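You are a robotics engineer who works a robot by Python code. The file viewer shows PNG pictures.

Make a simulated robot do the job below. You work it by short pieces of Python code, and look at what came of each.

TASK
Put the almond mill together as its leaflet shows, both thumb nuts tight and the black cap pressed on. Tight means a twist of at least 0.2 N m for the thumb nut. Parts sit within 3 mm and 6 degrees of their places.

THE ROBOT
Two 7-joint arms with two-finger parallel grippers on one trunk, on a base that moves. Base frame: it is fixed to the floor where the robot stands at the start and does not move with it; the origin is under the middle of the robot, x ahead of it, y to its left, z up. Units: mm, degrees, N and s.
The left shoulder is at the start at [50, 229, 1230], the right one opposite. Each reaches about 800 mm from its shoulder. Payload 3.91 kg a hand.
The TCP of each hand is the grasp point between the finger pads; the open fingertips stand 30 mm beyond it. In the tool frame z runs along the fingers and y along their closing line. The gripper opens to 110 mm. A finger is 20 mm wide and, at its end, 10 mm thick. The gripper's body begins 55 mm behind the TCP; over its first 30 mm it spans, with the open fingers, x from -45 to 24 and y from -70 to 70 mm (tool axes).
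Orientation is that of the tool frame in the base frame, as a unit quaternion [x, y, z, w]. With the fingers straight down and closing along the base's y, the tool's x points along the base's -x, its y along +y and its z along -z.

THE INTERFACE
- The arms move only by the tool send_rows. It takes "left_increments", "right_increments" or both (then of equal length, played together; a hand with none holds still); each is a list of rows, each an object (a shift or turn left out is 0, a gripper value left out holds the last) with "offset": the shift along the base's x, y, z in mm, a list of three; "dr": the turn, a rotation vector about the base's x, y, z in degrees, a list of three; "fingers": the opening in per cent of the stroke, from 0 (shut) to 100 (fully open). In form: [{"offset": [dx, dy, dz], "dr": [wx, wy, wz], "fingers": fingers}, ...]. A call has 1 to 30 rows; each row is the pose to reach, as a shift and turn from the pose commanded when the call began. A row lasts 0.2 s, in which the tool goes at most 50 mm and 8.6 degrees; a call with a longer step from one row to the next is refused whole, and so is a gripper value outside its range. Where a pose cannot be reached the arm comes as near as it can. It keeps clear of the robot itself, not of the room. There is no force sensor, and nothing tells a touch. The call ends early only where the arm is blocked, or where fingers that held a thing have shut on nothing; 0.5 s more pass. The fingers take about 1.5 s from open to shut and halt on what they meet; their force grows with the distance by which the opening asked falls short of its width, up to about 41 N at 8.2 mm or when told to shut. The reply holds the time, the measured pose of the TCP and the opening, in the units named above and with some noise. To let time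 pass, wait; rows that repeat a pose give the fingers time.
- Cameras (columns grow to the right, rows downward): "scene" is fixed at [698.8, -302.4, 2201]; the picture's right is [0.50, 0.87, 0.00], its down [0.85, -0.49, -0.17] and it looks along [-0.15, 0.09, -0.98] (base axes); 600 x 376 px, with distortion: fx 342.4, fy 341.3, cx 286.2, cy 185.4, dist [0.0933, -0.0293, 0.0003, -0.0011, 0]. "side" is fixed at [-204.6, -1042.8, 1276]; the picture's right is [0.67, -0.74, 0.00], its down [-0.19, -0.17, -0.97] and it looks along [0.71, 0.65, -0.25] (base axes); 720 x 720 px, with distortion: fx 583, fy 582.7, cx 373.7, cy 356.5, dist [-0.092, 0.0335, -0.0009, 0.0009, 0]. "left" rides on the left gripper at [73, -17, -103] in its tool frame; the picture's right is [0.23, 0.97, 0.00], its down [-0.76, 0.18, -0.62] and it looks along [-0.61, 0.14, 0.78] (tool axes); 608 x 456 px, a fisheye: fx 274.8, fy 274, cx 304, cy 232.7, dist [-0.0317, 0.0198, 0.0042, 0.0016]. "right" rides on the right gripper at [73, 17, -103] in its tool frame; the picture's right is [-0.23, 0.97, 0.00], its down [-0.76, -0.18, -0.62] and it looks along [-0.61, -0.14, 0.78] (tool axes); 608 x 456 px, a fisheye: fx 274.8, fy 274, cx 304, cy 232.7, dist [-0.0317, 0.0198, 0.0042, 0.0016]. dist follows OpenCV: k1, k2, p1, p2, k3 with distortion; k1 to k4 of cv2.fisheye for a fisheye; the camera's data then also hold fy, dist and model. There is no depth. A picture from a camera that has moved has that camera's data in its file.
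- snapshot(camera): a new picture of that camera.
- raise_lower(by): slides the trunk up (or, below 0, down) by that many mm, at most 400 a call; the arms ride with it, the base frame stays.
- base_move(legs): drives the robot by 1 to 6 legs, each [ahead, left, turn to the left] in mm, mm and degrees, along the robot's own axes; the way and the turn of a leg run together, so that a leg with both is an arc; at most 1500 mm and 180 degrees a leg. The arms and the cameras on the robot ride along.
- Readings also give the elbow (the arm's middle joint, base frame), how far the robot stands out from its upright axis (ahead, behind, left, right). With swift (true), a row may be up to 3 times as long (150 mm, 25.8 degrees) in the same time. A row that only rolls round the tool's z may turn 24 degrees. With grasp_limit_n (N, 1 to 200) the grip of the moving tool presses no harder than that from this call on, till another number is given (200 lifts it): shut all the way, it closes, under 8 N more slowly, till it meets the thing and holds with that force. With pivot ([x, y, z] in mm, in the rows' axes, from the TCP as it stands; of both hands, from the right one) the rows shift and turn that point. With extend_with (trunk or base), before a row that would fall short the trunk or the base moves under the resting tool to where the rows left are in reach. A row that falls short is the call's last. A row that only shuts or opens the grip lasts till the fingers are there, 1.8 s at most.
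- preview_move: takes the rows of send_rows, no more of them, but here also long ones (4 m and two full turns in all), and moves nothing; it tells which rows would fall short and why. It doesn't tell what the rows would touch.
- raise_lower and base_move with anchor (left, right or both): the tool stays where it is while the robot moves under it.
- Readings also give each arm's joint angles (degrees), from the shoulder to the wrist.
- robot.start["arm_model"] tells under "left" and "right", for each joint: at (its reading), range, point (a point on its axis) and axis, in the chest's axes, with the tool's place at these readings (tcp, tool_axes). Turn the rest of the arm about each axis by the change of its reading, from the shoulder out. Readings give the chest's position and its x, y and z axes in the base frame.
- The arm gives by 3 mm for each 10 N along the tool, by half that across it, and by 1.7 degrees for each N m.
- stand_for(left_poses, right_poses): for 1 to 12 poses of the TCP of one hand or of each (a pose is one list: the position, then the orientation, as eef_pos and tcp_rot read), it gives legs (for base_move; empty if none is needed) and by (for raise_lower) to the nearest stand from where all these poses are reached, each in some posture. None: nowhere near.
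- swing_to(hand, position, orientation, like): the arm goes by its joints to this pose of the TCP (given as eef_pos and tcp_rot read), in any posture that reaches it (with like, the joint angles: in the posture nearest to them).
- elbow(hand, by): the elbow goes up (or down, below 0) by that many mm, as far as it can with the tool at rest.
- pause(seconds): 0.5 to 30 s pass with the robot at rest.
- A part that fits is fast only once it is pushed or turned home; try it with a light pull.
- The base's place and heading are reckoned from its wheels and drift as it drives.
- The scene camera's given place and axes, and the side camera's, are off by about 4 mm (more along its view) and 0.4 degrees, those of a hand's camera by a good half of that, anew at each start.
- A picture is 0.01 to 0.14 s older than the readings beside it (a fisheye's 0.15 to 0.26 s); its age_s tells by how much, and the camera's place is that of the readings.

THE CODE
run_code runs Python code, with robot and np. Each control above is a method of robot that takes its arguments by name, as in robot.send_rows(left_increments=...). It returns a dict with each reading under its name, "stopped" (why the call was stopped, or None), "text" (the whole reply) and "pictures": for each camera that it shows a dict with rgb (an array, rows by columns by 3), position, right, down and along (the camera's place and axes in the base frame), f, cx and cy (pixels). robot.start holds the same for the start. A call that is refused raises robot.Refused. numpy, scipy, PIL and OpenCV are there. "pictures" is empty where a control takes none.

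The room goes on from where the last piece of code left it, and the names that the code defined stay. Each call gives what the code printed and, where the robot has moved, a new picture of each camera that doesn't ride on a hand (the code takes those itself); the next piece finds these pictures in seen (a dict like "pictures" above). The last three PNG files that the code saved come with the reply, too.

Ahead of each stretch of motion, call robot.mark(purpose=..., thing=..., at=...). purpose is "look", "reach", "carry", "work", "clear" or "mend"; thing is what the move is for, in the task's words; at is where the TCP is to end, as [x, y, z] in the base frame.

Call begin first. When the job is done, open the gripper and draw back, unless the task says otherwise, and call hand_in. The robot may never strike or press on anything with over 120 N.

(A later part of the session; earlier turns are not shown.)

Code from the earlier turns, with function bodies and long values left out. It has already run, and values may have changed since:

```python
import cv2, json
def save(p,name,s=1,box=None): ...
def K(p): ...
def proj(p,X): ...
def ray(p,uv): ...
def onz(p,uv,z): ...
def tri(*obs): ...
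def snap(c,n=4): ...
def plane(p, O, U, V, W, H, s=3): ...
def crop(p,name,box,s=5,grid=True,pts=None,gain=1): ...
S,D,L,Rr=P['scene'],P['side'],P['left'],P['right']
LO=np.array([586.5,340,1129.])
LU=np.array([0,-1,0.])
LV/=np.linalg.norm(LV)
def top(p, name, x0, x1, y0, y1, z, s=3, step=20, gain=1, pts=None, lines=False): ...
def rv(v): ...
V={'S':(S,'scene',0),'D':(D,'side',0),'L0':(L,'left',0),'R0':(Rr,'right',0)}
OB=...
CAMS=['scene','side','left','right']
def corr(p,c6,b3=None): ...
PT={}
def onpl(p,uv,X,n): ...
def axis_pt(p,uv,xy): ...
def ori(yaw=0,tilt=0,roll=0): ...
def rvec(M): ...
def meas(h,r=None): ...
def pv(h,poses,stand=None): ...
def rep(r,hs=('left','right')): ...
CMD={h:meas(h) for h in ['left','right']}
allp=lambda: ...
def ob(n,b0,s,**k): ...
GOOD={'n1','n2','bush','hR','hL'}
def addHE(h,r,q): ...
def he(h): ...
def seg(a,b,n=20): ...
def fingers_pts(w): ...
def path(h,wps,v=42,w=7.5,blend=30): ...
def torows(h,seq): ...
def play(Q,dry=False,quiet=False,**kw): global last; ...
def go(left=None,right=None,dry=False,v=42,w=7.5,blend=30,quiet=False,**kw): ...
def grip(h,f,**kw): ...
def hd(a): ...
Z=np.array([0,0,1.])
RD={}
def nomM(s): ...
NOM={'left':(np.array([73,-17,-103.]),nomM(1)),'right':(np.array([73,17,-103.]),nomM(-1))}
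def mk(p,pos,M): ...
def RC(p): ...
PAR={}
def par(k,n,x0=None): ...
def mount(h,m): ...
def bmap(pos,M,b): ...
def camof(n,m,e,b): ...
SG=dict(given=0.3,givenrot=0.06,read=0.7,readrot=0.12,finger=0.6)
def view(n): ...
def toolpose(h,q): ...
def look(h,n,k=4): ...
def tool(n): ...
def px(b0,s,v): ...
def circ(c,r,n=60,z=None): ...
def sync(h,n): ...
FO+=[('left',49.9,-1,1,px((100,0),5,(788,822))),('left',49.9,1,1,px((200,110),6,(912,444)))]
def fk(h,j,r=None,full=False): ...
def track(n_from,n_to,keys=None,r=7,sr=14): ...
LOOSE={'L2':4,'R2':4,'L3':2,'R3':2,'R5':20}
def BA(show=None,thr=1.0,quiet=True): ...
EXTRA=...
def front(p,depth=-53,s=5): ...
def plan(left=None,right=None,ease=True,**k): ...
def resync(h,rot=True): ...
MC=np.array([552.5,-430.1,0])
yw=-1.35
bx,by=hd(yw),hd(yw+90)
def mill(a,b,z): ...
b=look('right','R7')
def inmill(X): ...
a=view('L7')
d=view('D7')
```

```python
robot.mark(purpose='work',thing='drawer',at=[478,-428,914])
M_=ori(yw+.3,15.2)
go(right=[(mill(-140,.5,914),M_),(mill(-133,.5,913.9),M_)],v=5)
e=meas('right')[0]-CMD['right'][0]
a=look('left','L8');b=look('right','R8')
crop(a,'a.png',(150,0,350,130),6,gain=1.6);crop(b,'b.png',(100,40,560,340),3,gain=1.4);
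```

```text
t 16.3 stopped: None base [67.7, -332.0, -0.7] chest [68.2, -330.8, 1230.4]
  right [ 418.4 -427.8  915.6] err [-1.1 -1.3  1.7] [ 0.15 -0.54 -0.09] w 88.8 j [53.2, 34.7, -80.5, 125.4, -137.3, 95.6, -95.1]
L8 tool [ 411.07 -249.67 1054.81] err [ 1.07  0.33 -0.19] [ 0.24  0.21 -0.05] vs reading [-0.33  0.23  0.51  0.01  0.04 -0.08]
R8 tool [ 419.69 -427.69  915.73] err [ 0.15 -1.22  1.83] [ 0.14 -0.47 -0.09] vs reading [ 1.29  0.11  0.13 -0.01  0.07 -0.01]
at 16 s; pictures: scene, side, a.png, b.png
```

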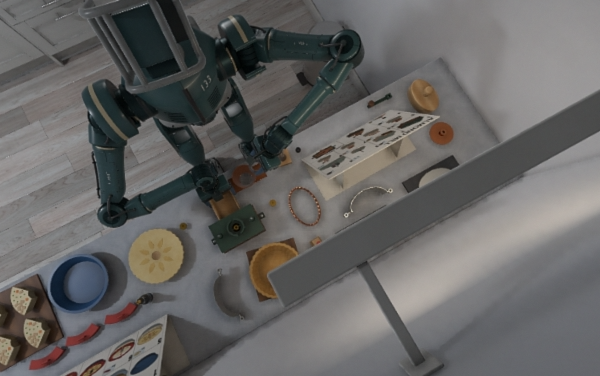

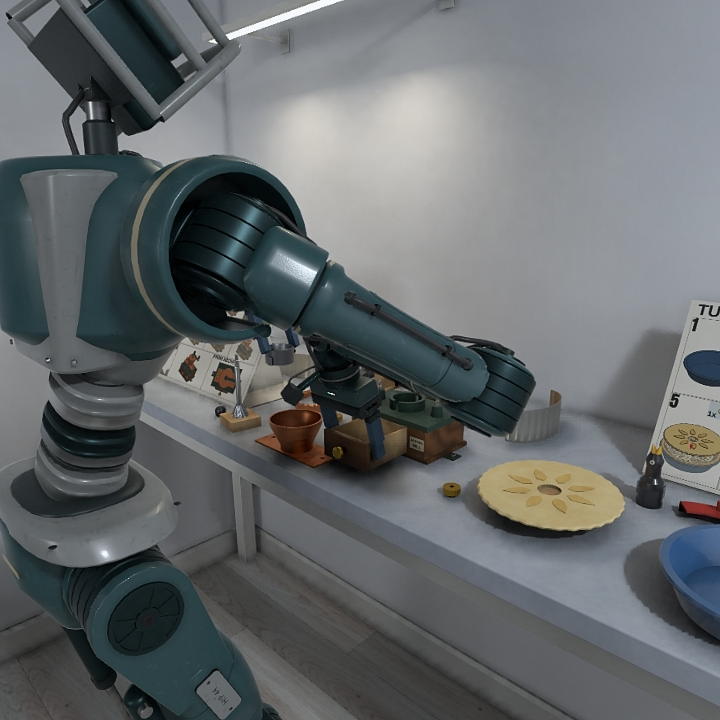

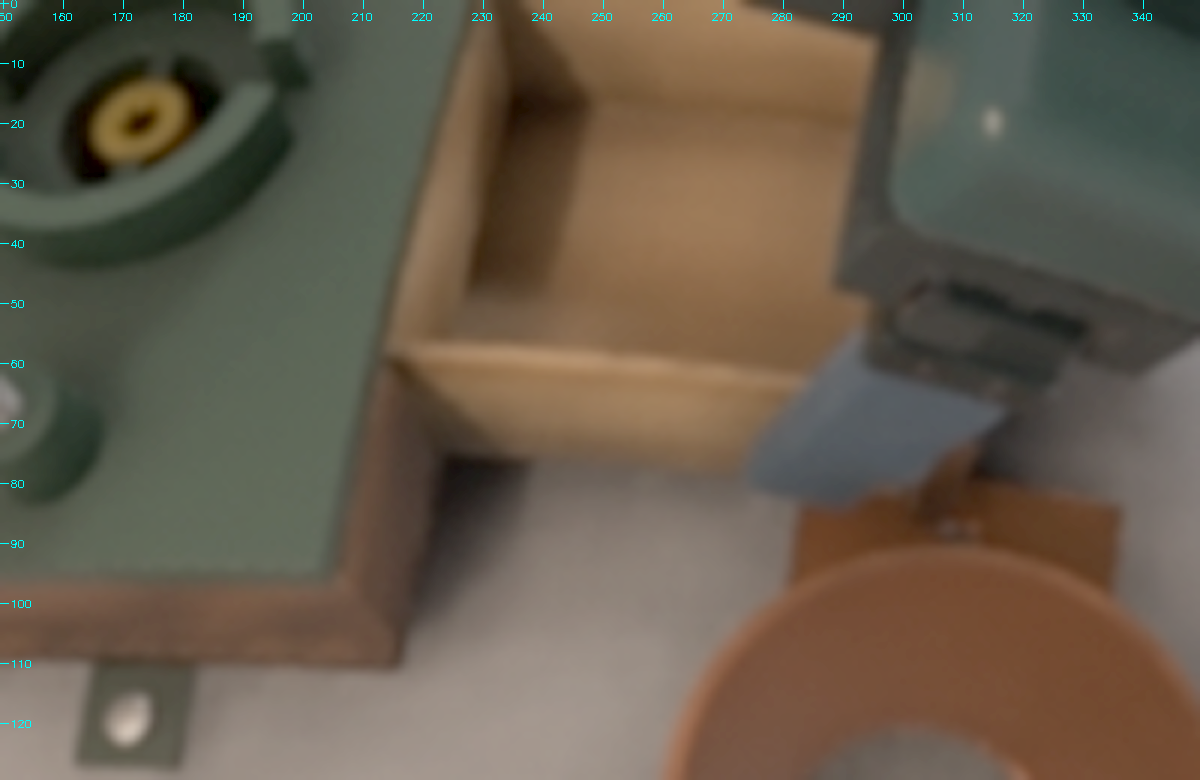

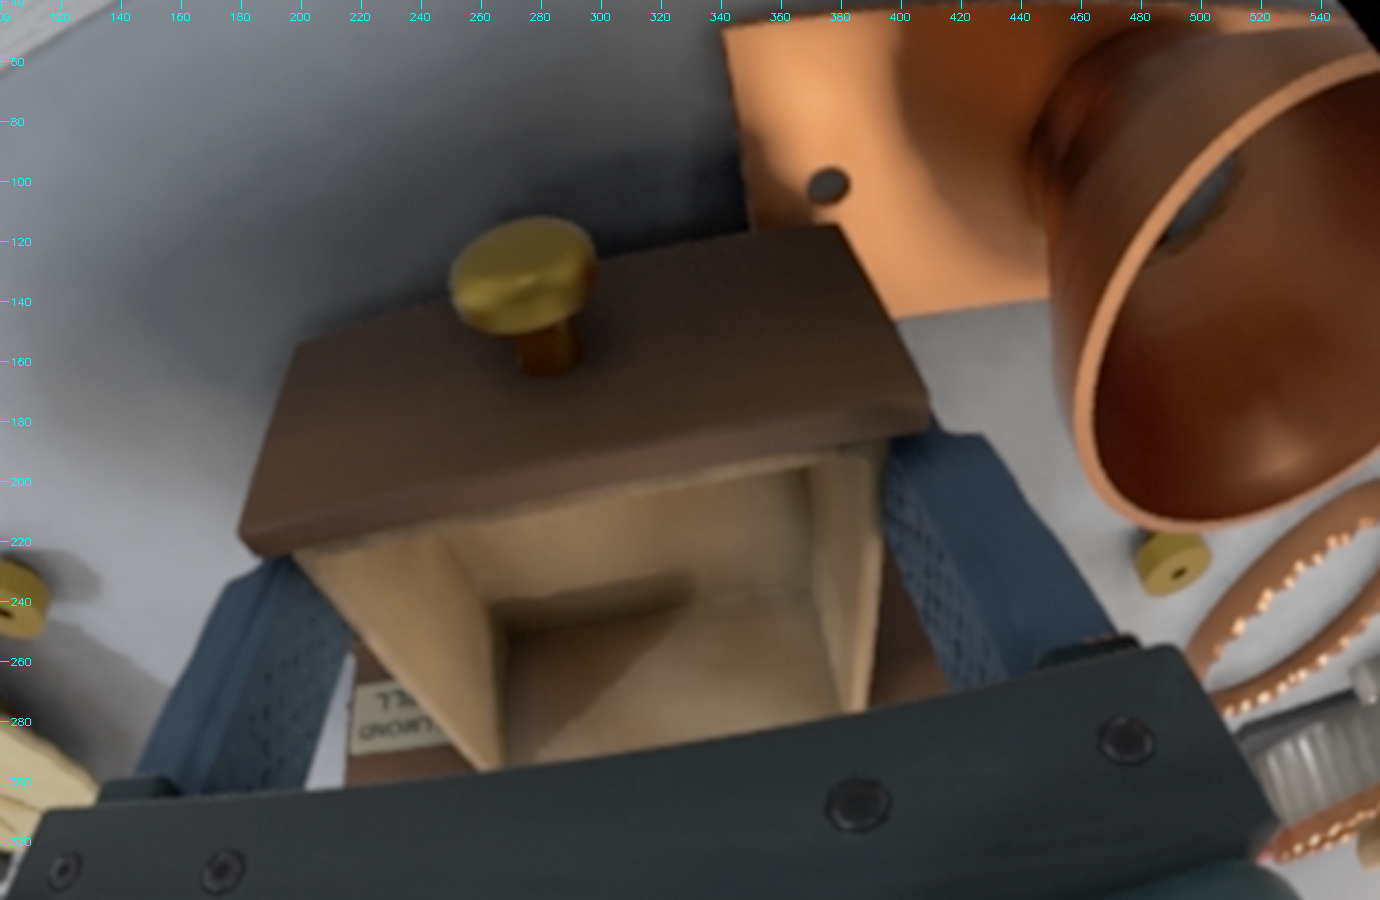

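```python
go(right=[(mill(-77,.5,913.9),M_)],v=14)
e=meas('right')[0]-CMD['right'][0]
assert abs(e[0])<3
grip('right',98)
go(right=[(mill(-118,.5,914),M_)],v=22)
a=look('left','L9');b=look('right','R9')
crop(a,'a.png',(150,0,350,130),6,gain=1.6);crop(b,'b.png',(100,40,560,340),3,gain=1.4);
```

```text
t 17.8 stopped: None base [67.7, -332.0, -0.7] chest [68.1, -330.7, 1230.4]
  right [ 474.9 -429.9  914.9] err [-0.6 -2.1  1. ] [-0.18 -0.43 -0.24] w 88.8 j [56.7, 33.1, -78.6, 115.0, -133.5, 91.4, -102.4]
t 18.6 stopped: None base [67.7, -332.0, -0.7] chest [68.1, -330.8, 1230.4]
  right [ 475.1 -429.9  914.9] err [-0.4 -2.1  1. ] [-0.18 -0.43 -0.24] w 107.7 j [56.7, 33.1, -78.6, 115.0, -133.5, 91.3, -102.4]
t 19.8 stopped: None base [67.7, -332.0, -0.7] chest [68.1, -330.8, 1230.4]
  right [ 433.5 -428.6  914.9] err [-1.  -1.8  0.9] [-0.29 -0.43 -0.26] w 107.7 j [54.7, 34.3, -80.5, 122.7, -135.9, 94.3, -96.6]
L9 tool [ 410.98 -249.67 1054.91] err [ 0.98  0.33 -0.09] [ 0.24  0.21 -0.05] vs reading [-0.42  0.23  0.61  0.01  0.04 -0.07]
R9 tool [ 434.73 -426.31  914.38] err [0.19 0.51 0.38] [-0.16 -0.44 -0.15] vs reading [ 1.23  2.29 -0.52  0.13 -0.01  0.11]
at 20 s; pictures: scene, side, a.png, b.png
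```

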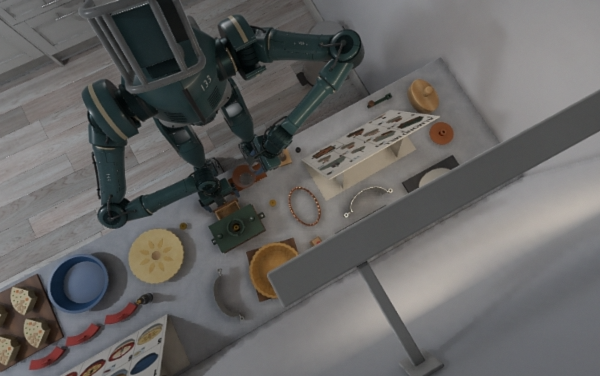

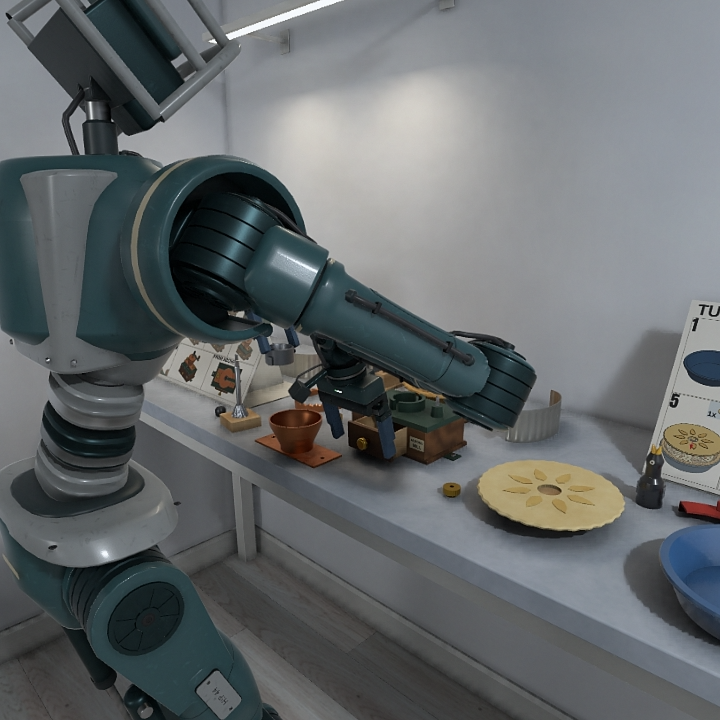

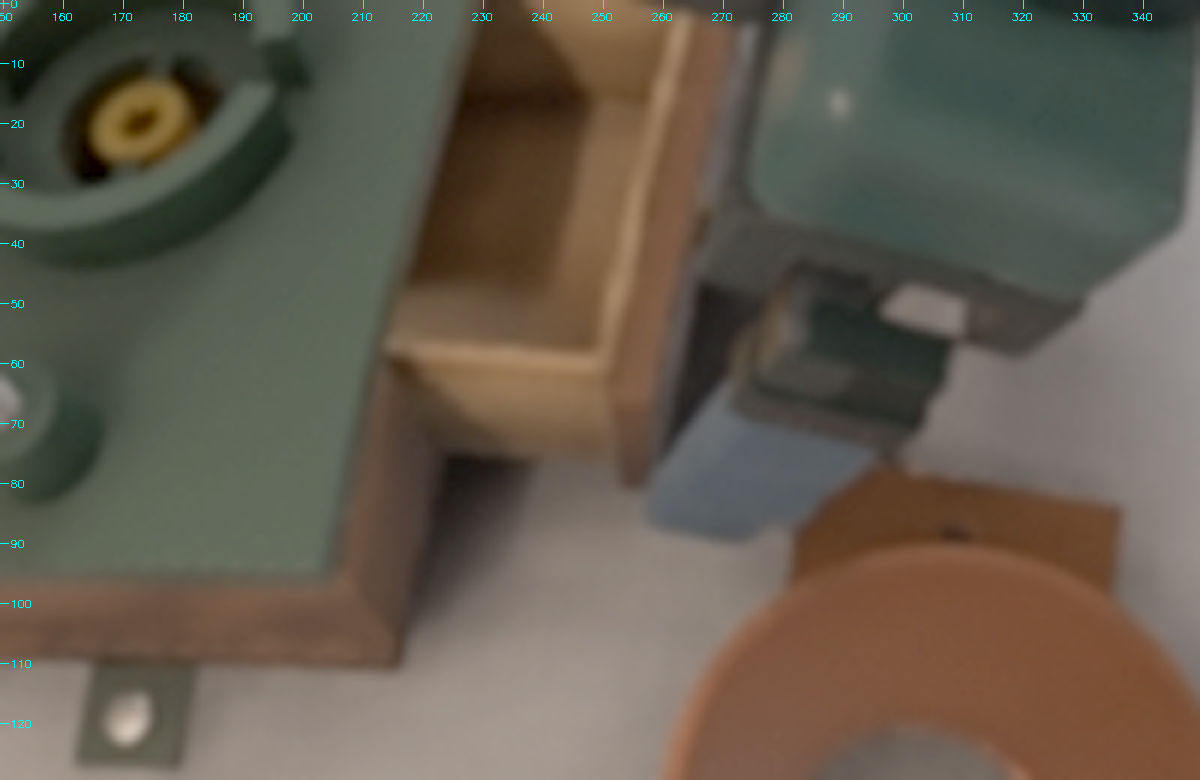

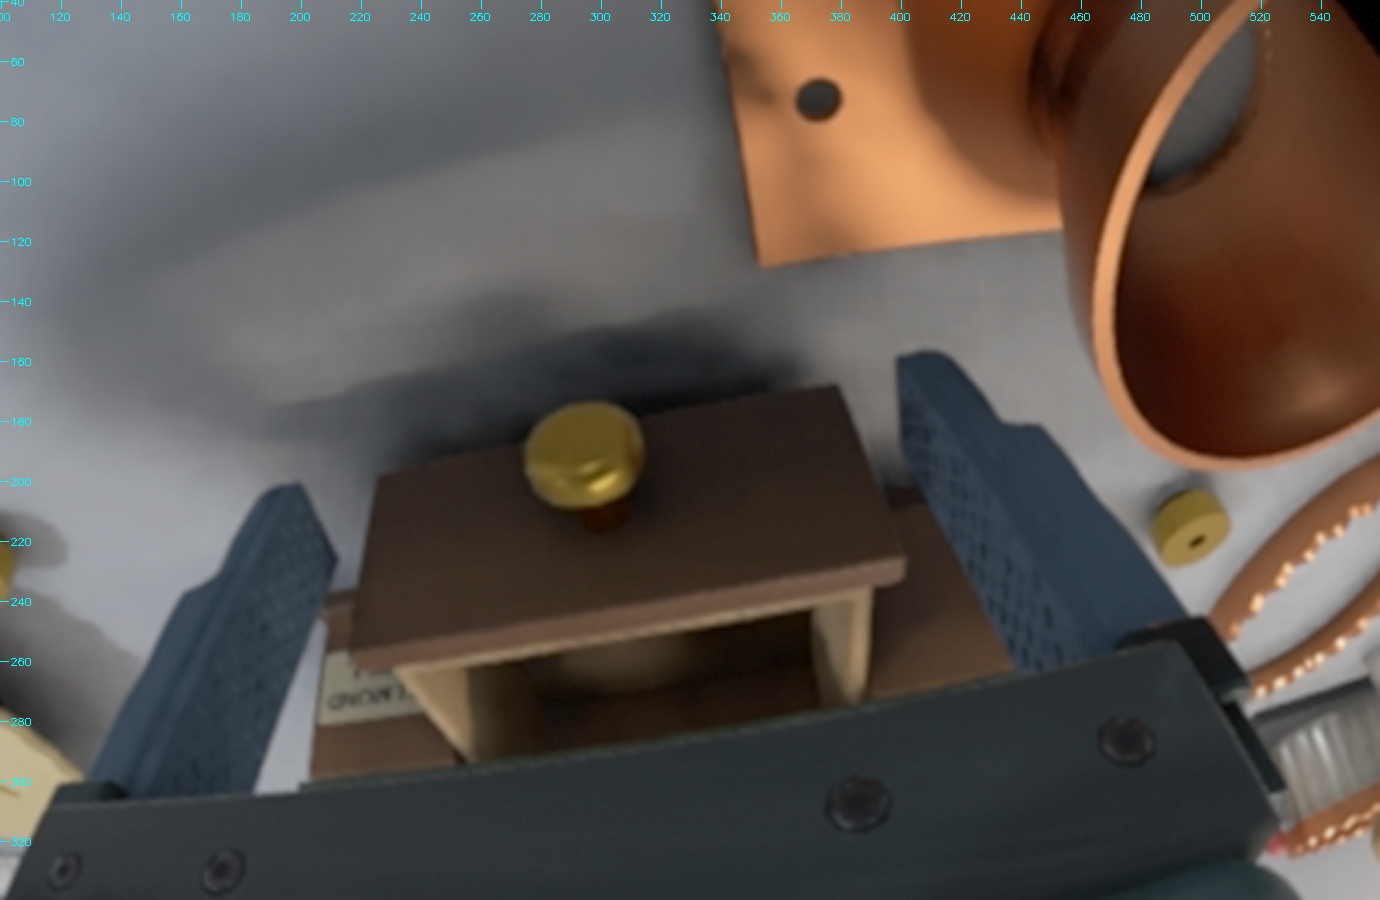

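```python
ob('R9',(100,40),3,hR=(819,99),hBR=(759,268),n2=(1197,541))
ob('R8',(100,40),3,hR=(828.5,186),hFR=(722,29),n2=(1178,573))
grip('right',55)
go(right=[(mill(-84,.5,914),M_,None,14),(mill(-74.5,.5,914),M_,None,5)])
a=look('left','L10');b=look('right','R10')
crop(a,'a.png',(150,0,350,130),6,gain=1.6);crop(b,'b.png',(100,40,560,340),3,gain=1.4);
```

```text
t 21.6 stopped: None base [67.7, -332.0, -0.7] chest [68.1, -330.8, 1230.4]
  right [ 433.8 -428.7  914.5] err [-0.7 -1.9  0.5] [-0.29 -0.31 -0.26] w 60.6 j [54.7, 34.3, -80.5, 122.6, -135.9, 94.3, -96.7]
t 23.4 stopped: None base [67.6, -332.0, -0.7] chest [65.9, -329.9, 1229.9]
  right [ 473.  -429.3  915.1] err [-5.  -1.5  1.1] [-0.17  0.5  -0.24] w 60.6 j [56.2, 32.7, -77.9, 114.5, -132.8, 91.9, -102.8]
L10 tool [ 409.6  -250.52 1055.7 ] err [-0.4  -0.52  0.7 ] [ 0.21  0.22 -0.18] vs reading [ 0.6  -0.82  0.9  -0.12  0.15 -0.15]
R10 tool [ 473.54 -427.78  915.14] err [-4.49  0.07  1.14] [-0.11  0.57 -0.29] vs reading [ 0.54  1.52  0.04  0.06  0.08 -0.05]
at 23 s; pictures: scene, side, a.png, b.png
```

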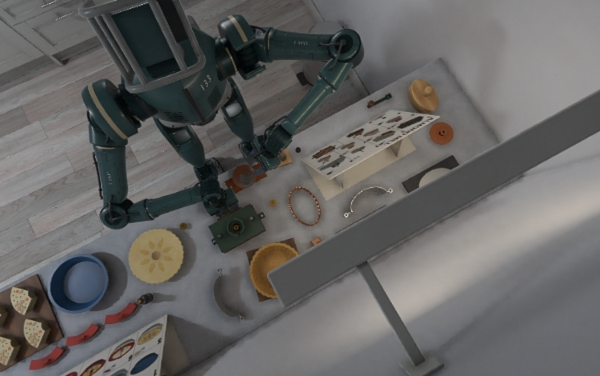

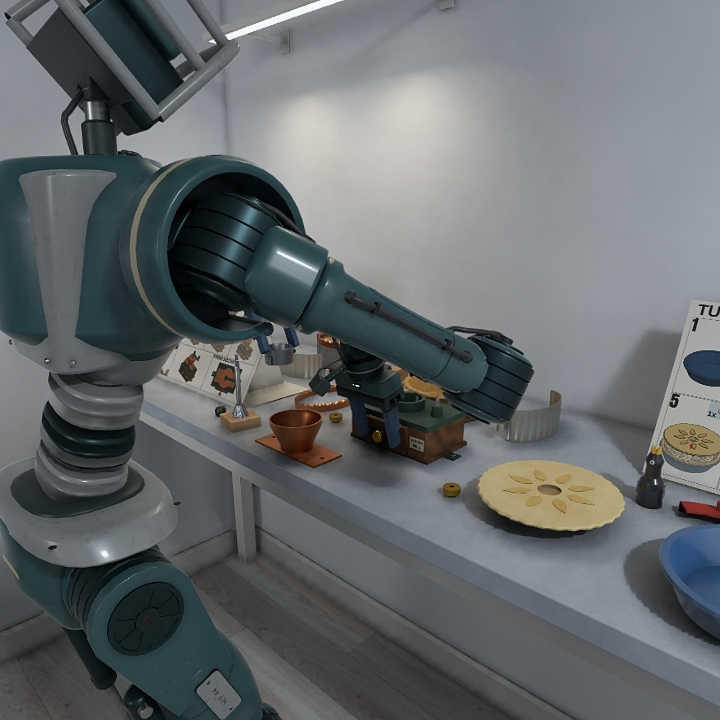

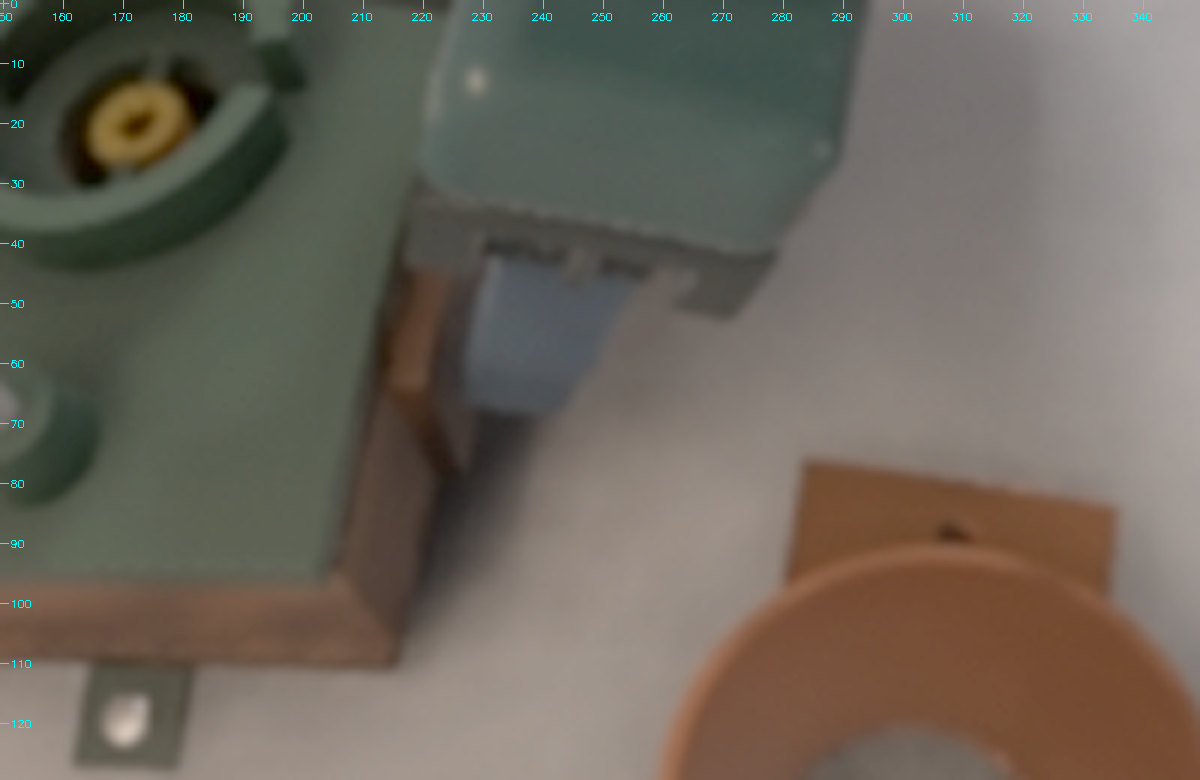

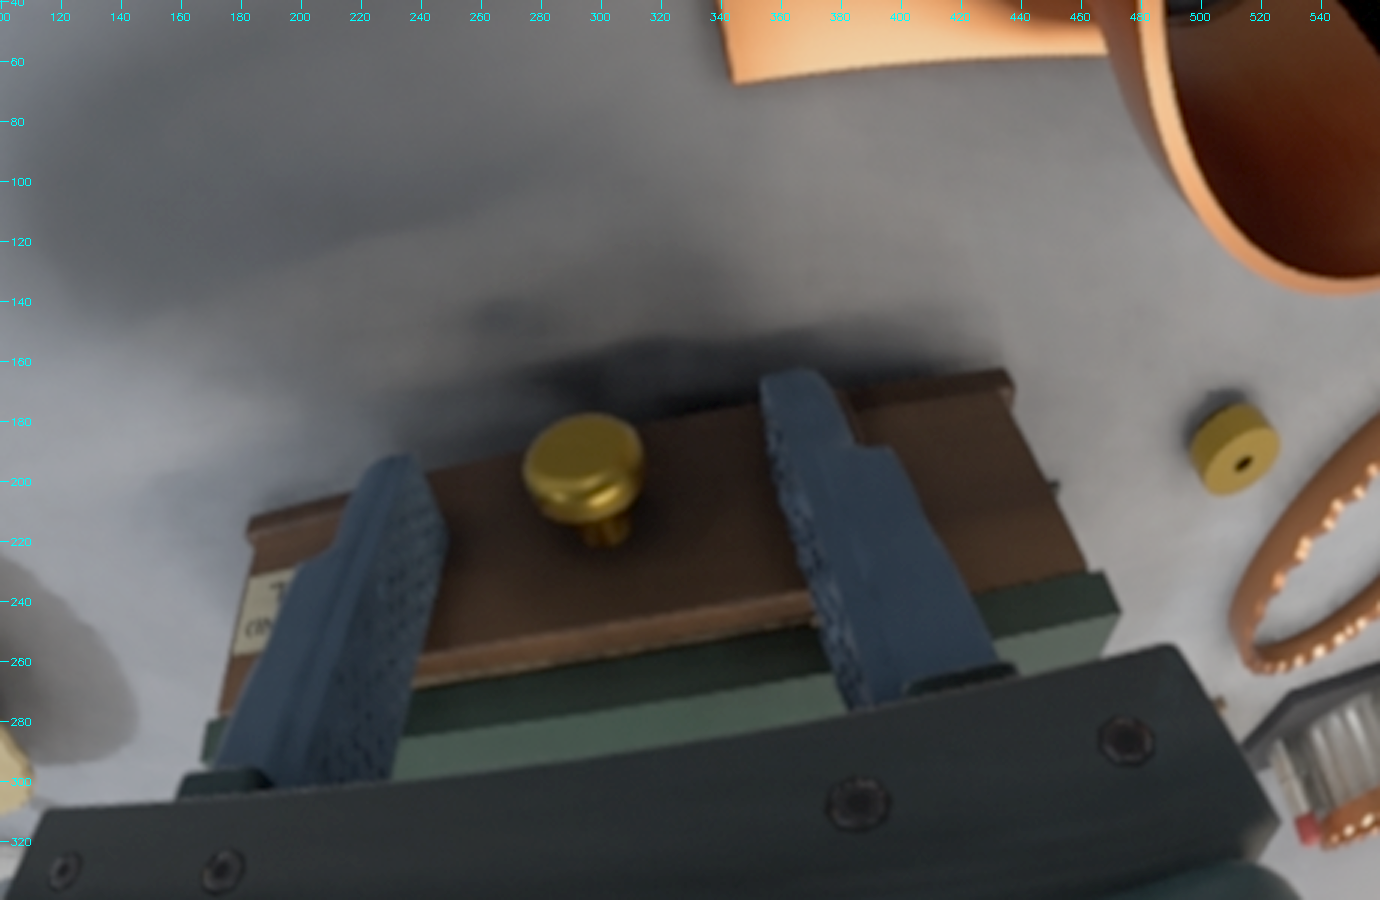

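```python
ob('R10',(100,40),3,n2=(1243,463),hBR=(734,85),FL=(1122,610),bFL=(1005,367),bFR=(248,519))
LOOSE['R10']=3
FO+=[('right',60.6,1,1,px((100,40),3,(760,378)))]
sh=PT['tip'].copy()
Lw=[([405,-110,1100],ori(80,-28)),([385,110,1100],ori(70,-28))]
Rw=[(mill(-105,0,935),M_,55),([430,-400,1010],ori(2,8),35),([400,-220,1055],ori(10,0),35),([sh[0],sh[1],1050],ori(10,0),35)]
Q=plan(None,Rw,v=40);n=len(Q['right'])
ql=plan(Lw,None,v=46)['left'];Q['left']=ql+[ql[-1]]*(n-len(ql));print(len(ql),n)
print([ (a[0].round().tolist()) for a in ql[:5]])
play(Q,dry=True)
```

```text
11 13
[[409.0, -229.0, 1062.0], [408.0, -186.0, 1076.0], [406.0, -143.0, 1089.0], [404.0, -100.0, 1099.0], [400.0, -56.0, 1100.0]]
13 rows: every row is in reach
at 23 s; pictures: scene, side
```

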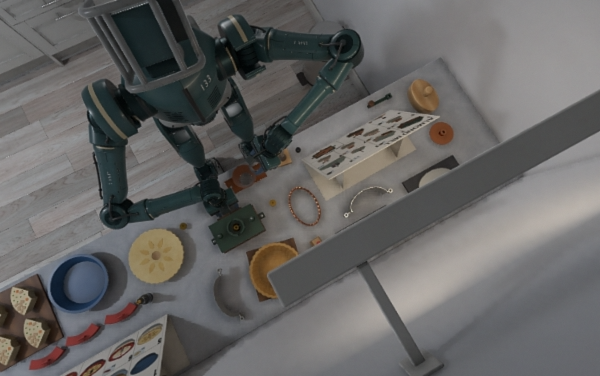

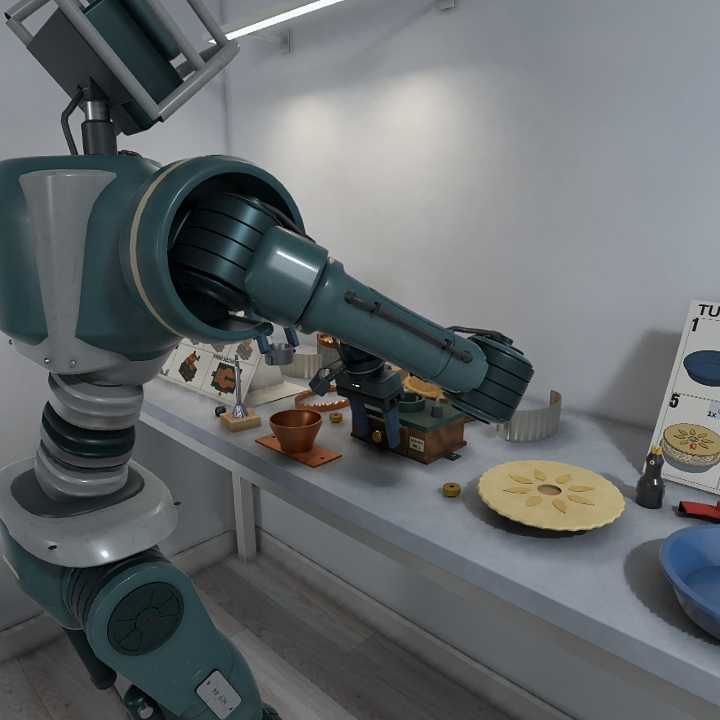

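```python
robot.mark(purpose='reach',thing='shaft with the cone burr',at=[float(sh[0]),float(sh[1]),970])
play(Q)
a=look('left','L11',8);b=look('right','R11',8)
crop(b,'a.png',(0,0,608,330),2,pts=allp(),gain=1.3)
crop(b,'b.png',(255,70,365,220),7,pts=allp(),gain=1.3)
LO1=LO+[3,-3,-6]
save(plane(a,LO1,LU,LV,425,300,3),'c.png')
```

```text
t 26.6 stopped: None base [67.7, -332.0, -0.7] chest [66.4, -329.9, 1230.0]
  right [ 397.  -144.6 1052. ] err [-1.  -1.7  2. ] [-0.1  -0.12  0.21] w 39.3 j [85.7, -19.2, -83.8, 76.9, -95.9, 96.5, -95.4]
  left [ 385.6  110.9 1101.1] err [0.6 0.9 1.1] [ 0.28  0.16 -0.03] w 49.9 j [129.9, 95.6, -119.5, 100.7, -63.7, 105.8, -96.7]
L11 tool [ 385.66  108.96 1101.63] err [ 0.66 -1.04  1.63] [ 0.35  0.1  -0.08] vs reading [ 0.06 -1.94  0.53  0.07 -0.06 -0.06]
R11 tool [ 396.02 -143.74 1052.37] err [-1.96 -0.82  2.37] [-0.05 -0.16  0.01] vs reading [-0.98  0.86  0.37  0.06 -0.03 -0.2 ]
at 27 s; pictures: scene, side, a.png, b.png, c.png
```

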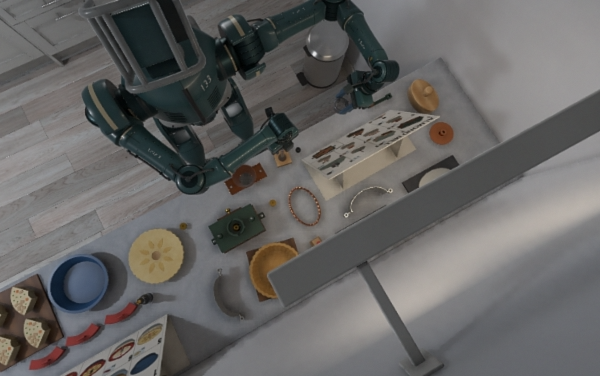

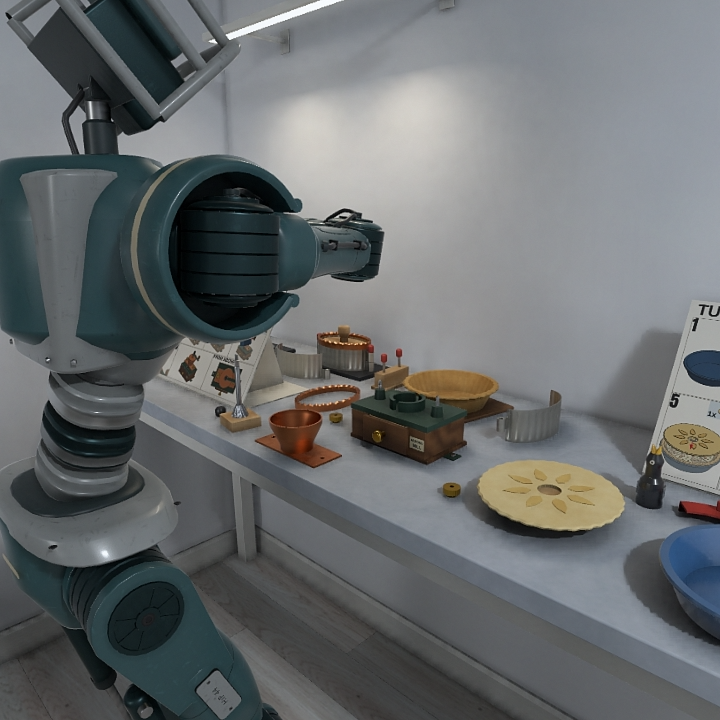

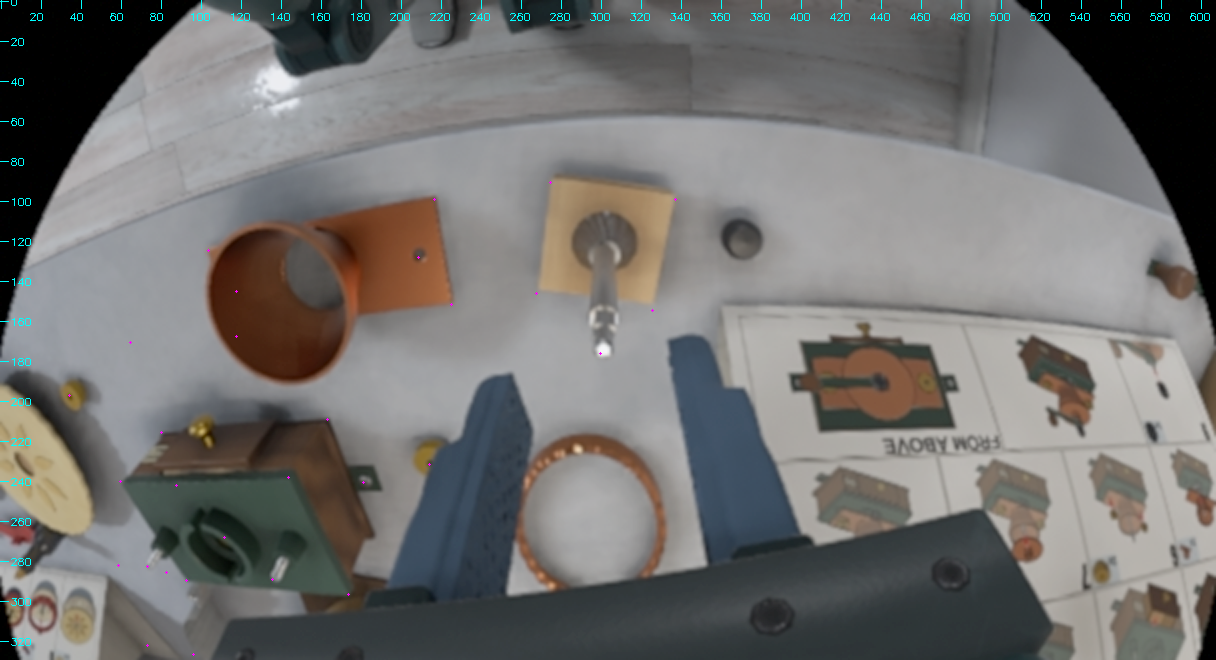

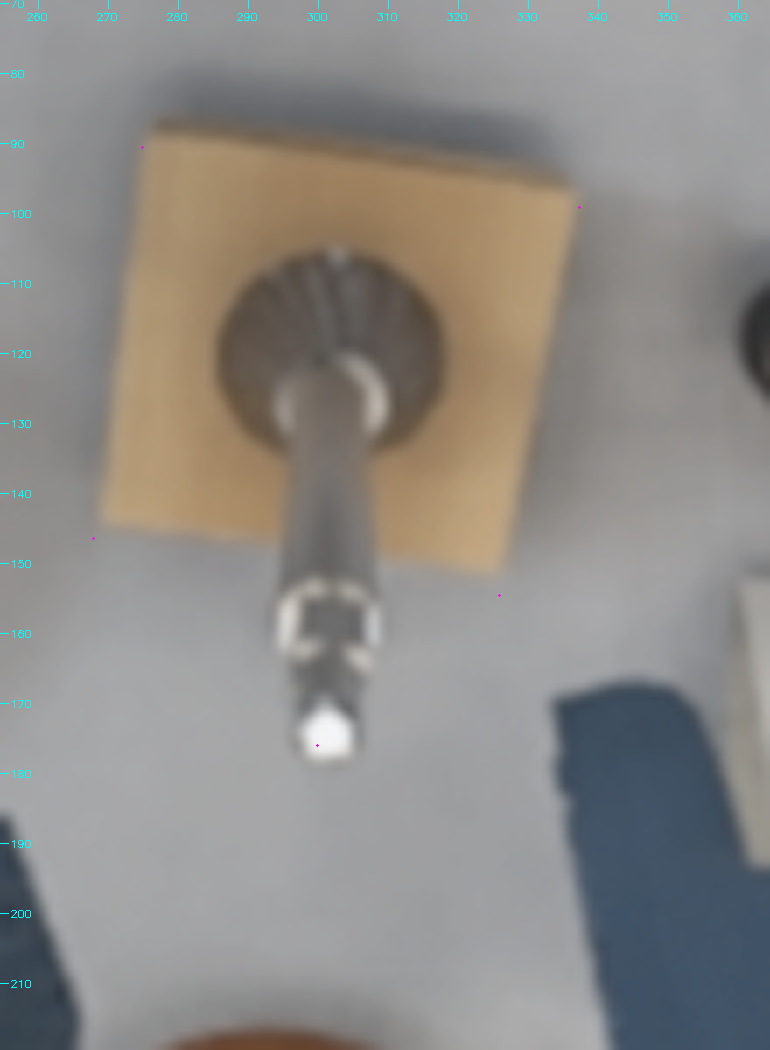

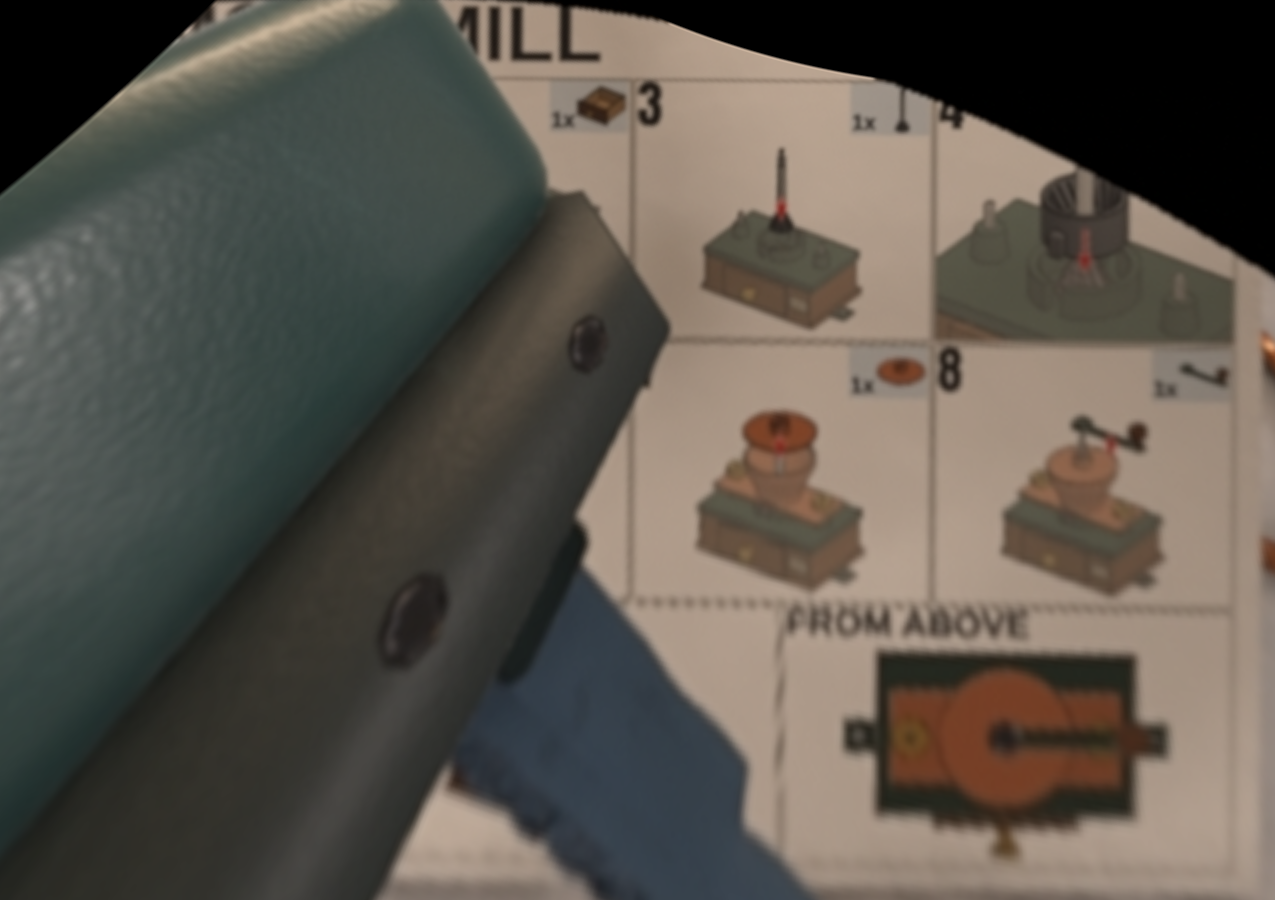

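```python
ob('R11',(255,70),7,tip=(326,734),wFR=(149,133),wFL=(580,192),wBR=(100,523),wBL=(503,576))
def blob(n,k,r=4,dark=True,add=True,c0=None,sig=1.2):
    p=view(n);c=proj(p,PT[k])[0] if c0 is None else np.array(c0,float)
    G=cv2.GaussianBlur(p['rgb'][...,0].astype('float32'),(0,0),sig)-cv2.GaussianBlur(p['rgb'][...,0].astype('float32'),(0,0),sig*1.6)
    W=cv2.resize(cv2.getRectSubPix(G,(2*r+1,2*r+1),tuple(map(float,np.round(c)))),None,fx=10,fy=10,interpolation=cv2.INTER_LANCZOS4)
    W=cv2.GaussianBlur(W,(0,0),4)
    mn,mx,l0,l1=cv2.minMaxLoc(W);uv=np.round(c)+(np.array(l0 if dark else l1)+.5)/10-.5-r
    print(n,k,uv.round(2),'d',(uv-c).round(1),round(mn if dark else mx,1))
    if add: OB.setdefault(n,{})[k]=tuple(uv)
blob('R11','hL',sig=2);blob('R11','n2',r=3)
A=crop(view('R11'),None,(20,180,240,310),5,pts=allp(),gain=1.3);save(A,'a.png')
BA(['tip','wFR','wFL','wBR','wBL','bush'])
print(PAR['eR11'].round(2))
sh=PT['tip'].copy();b=view('R11')
save(np.hstack([top(b,None,sh[0]-15,sh[0]+15,sh[1]-15,sh[1]+15,z,20,5,1,lines=True) for z in (sh[2]-12,sh[2]-24.5)]),'b.png')
save(plane(view('L11'),LO1+LU*320+LV*40,LU,LV,90,75,10)*1.5//1,'c.png')
```

```text
R11 hL [209.05 126.85] d [ 0.1 -1.2] -16.0
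R11 n2 [215.35 231.35] d [ 1.  -0.5] -6.9
cost 192.5
D rms 0.30 {'wFR': [-1.3, 0.6]}
L0 rms 0.54 {'FL': [-2.3, 1.3], 'sR': [-1.5, 0.4]}
b0 [-0.83 -2.93 -0.38] [0.72 0.66 0.09]
fg [-0.77  0.69 -1.79] [0.11 0.22 0.95]
mleft [-1.8   1.29  2.06 -0.26 -0.16  0.17] [0.5  0.34 1.01 0.1  0.12 0.09]
mright [-3.13  2.4   6.57 -0.18 -0.05 -0.05] [0.42 0.29 0.99 0.07 0.12 0.08]
mscene [ 0.33  0.64 -2.88 -0.22  0.2  -0.17] [3.5  3.51 3.04 0.15 0.15 0.15]
mside [-1.67  3.43  1.23 -0.06 -0.02 -0.13] [2.3  2.54 1.61 0.14 0.13 0.1 ]
tip [ 397.5 -143.2 1001.3] [0.7 0.5 1.3]
wFR [ 362.3 -166.4  879. ] [0.7 0.6 1.4]
wFL [ 374.  -107.4  878.9] [0.7 0.6 1.5]
wBR [ 421.5 -179.3  878.3] [0.7 0.6 1.4]
wBL [ 434.2 -119.5  877.8] [1.  0.7 2.2]
bush [ 552.8 -430.8  925.4] [0.5 0.4 0.9]
[-0.08 -0.21  0.09 -0.   -0.05 -0.24]
at 27 s; pictures: a.png, b.png, c.png
```

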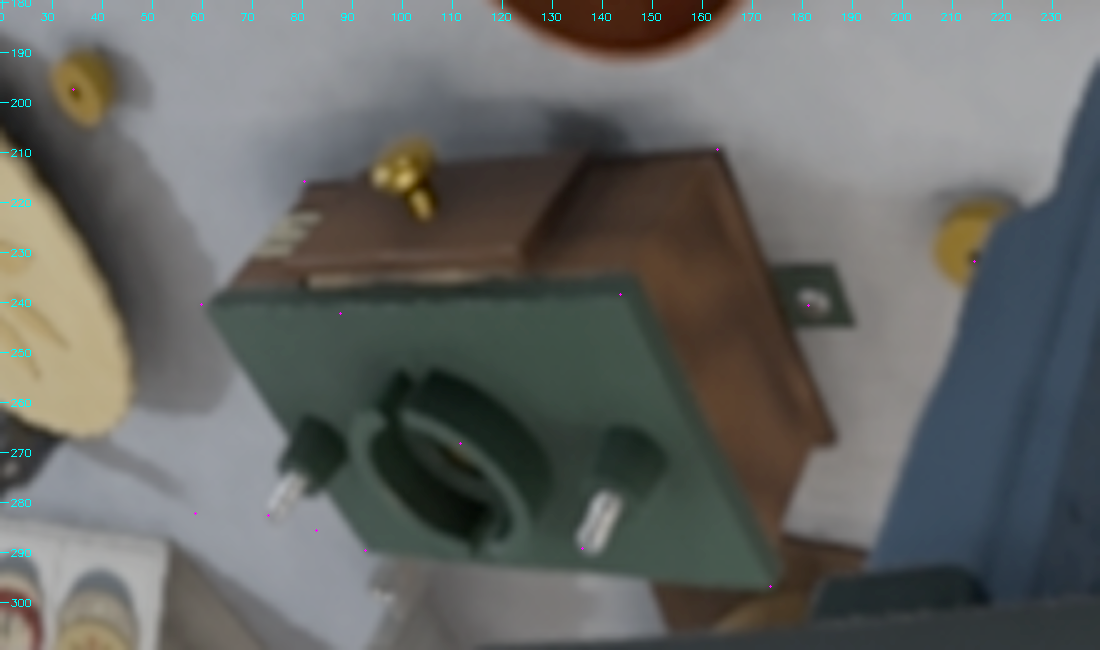

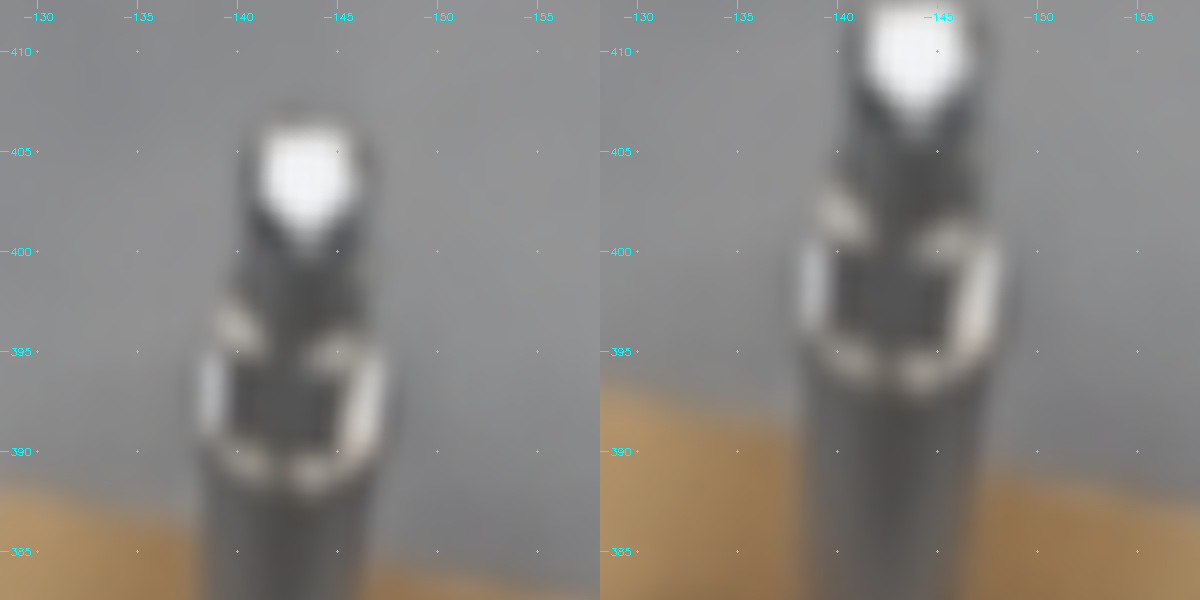

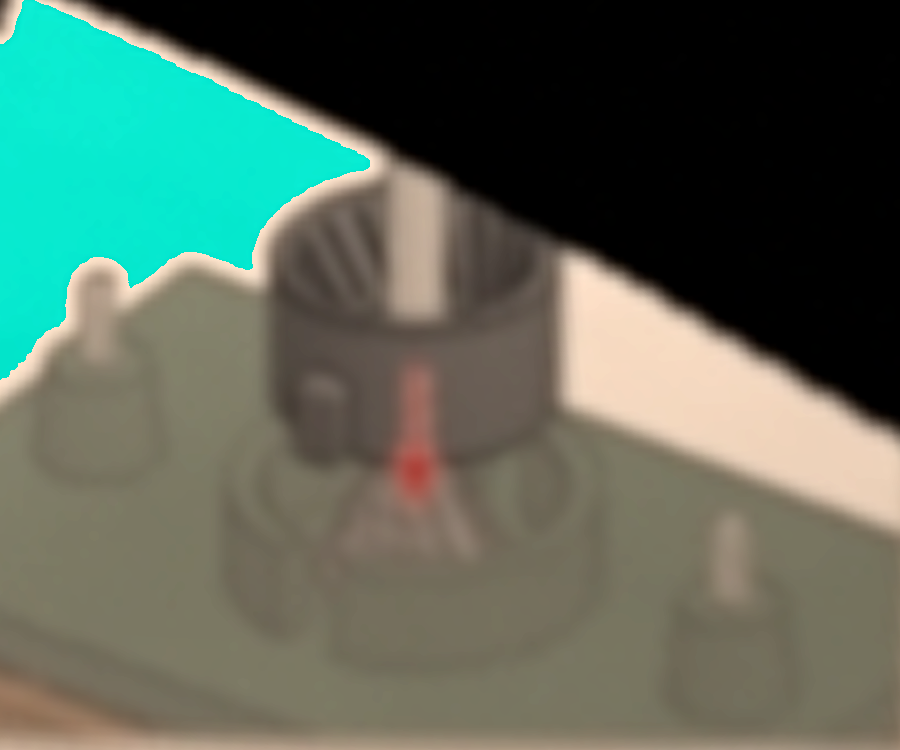

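```python
resync('right',False)
go(right=[([397.8,-143.0,1015],ori(10,0)),([397.8,-143.0,969],ori(10,0))],v=22)
grip('right',0,grasp_limit_n=30)
b=look('right','R12')
crop(b,'a.png',(200,70,420,300),5,pts=allp(),gain=1.3);
```

```text
t 28.1 stopped: None base [67.7, -332.0, -0.7] chest [66.4, -330.0, 1230.0]
  right [ 398.9 -142.5  967.6] err [ 1.1  0.5 -1.4] [-0.1  -0.12  0.1 ] w 39.3 j [78.3, -19.3, -92.6, 74.4, -101.2, 88.4, -96.7]
t 29.8 stopped: None base [67.7, -332.0, -0.7] chest [66.4, -330.0, 1230.0]
  right [ 398.6 -142.4  968. ] err [ 0.8  0.6 -1. ] [-0.1  -0.12  0.1 ] w 9.3 j [78.3, -19.4, -92.6, 74.1, -101.2, 88.5, -96.8]
R12 tool [ 398.98 -143.27  968.06] err [ 1.18 -0.27 -0.94] [-0.21 -0.19  0.07] vs reading [ 0.38 -0.87  0.06 -0.11 -0.07 -0.03]
at 30 s; pictures: scene, side, a.png
```

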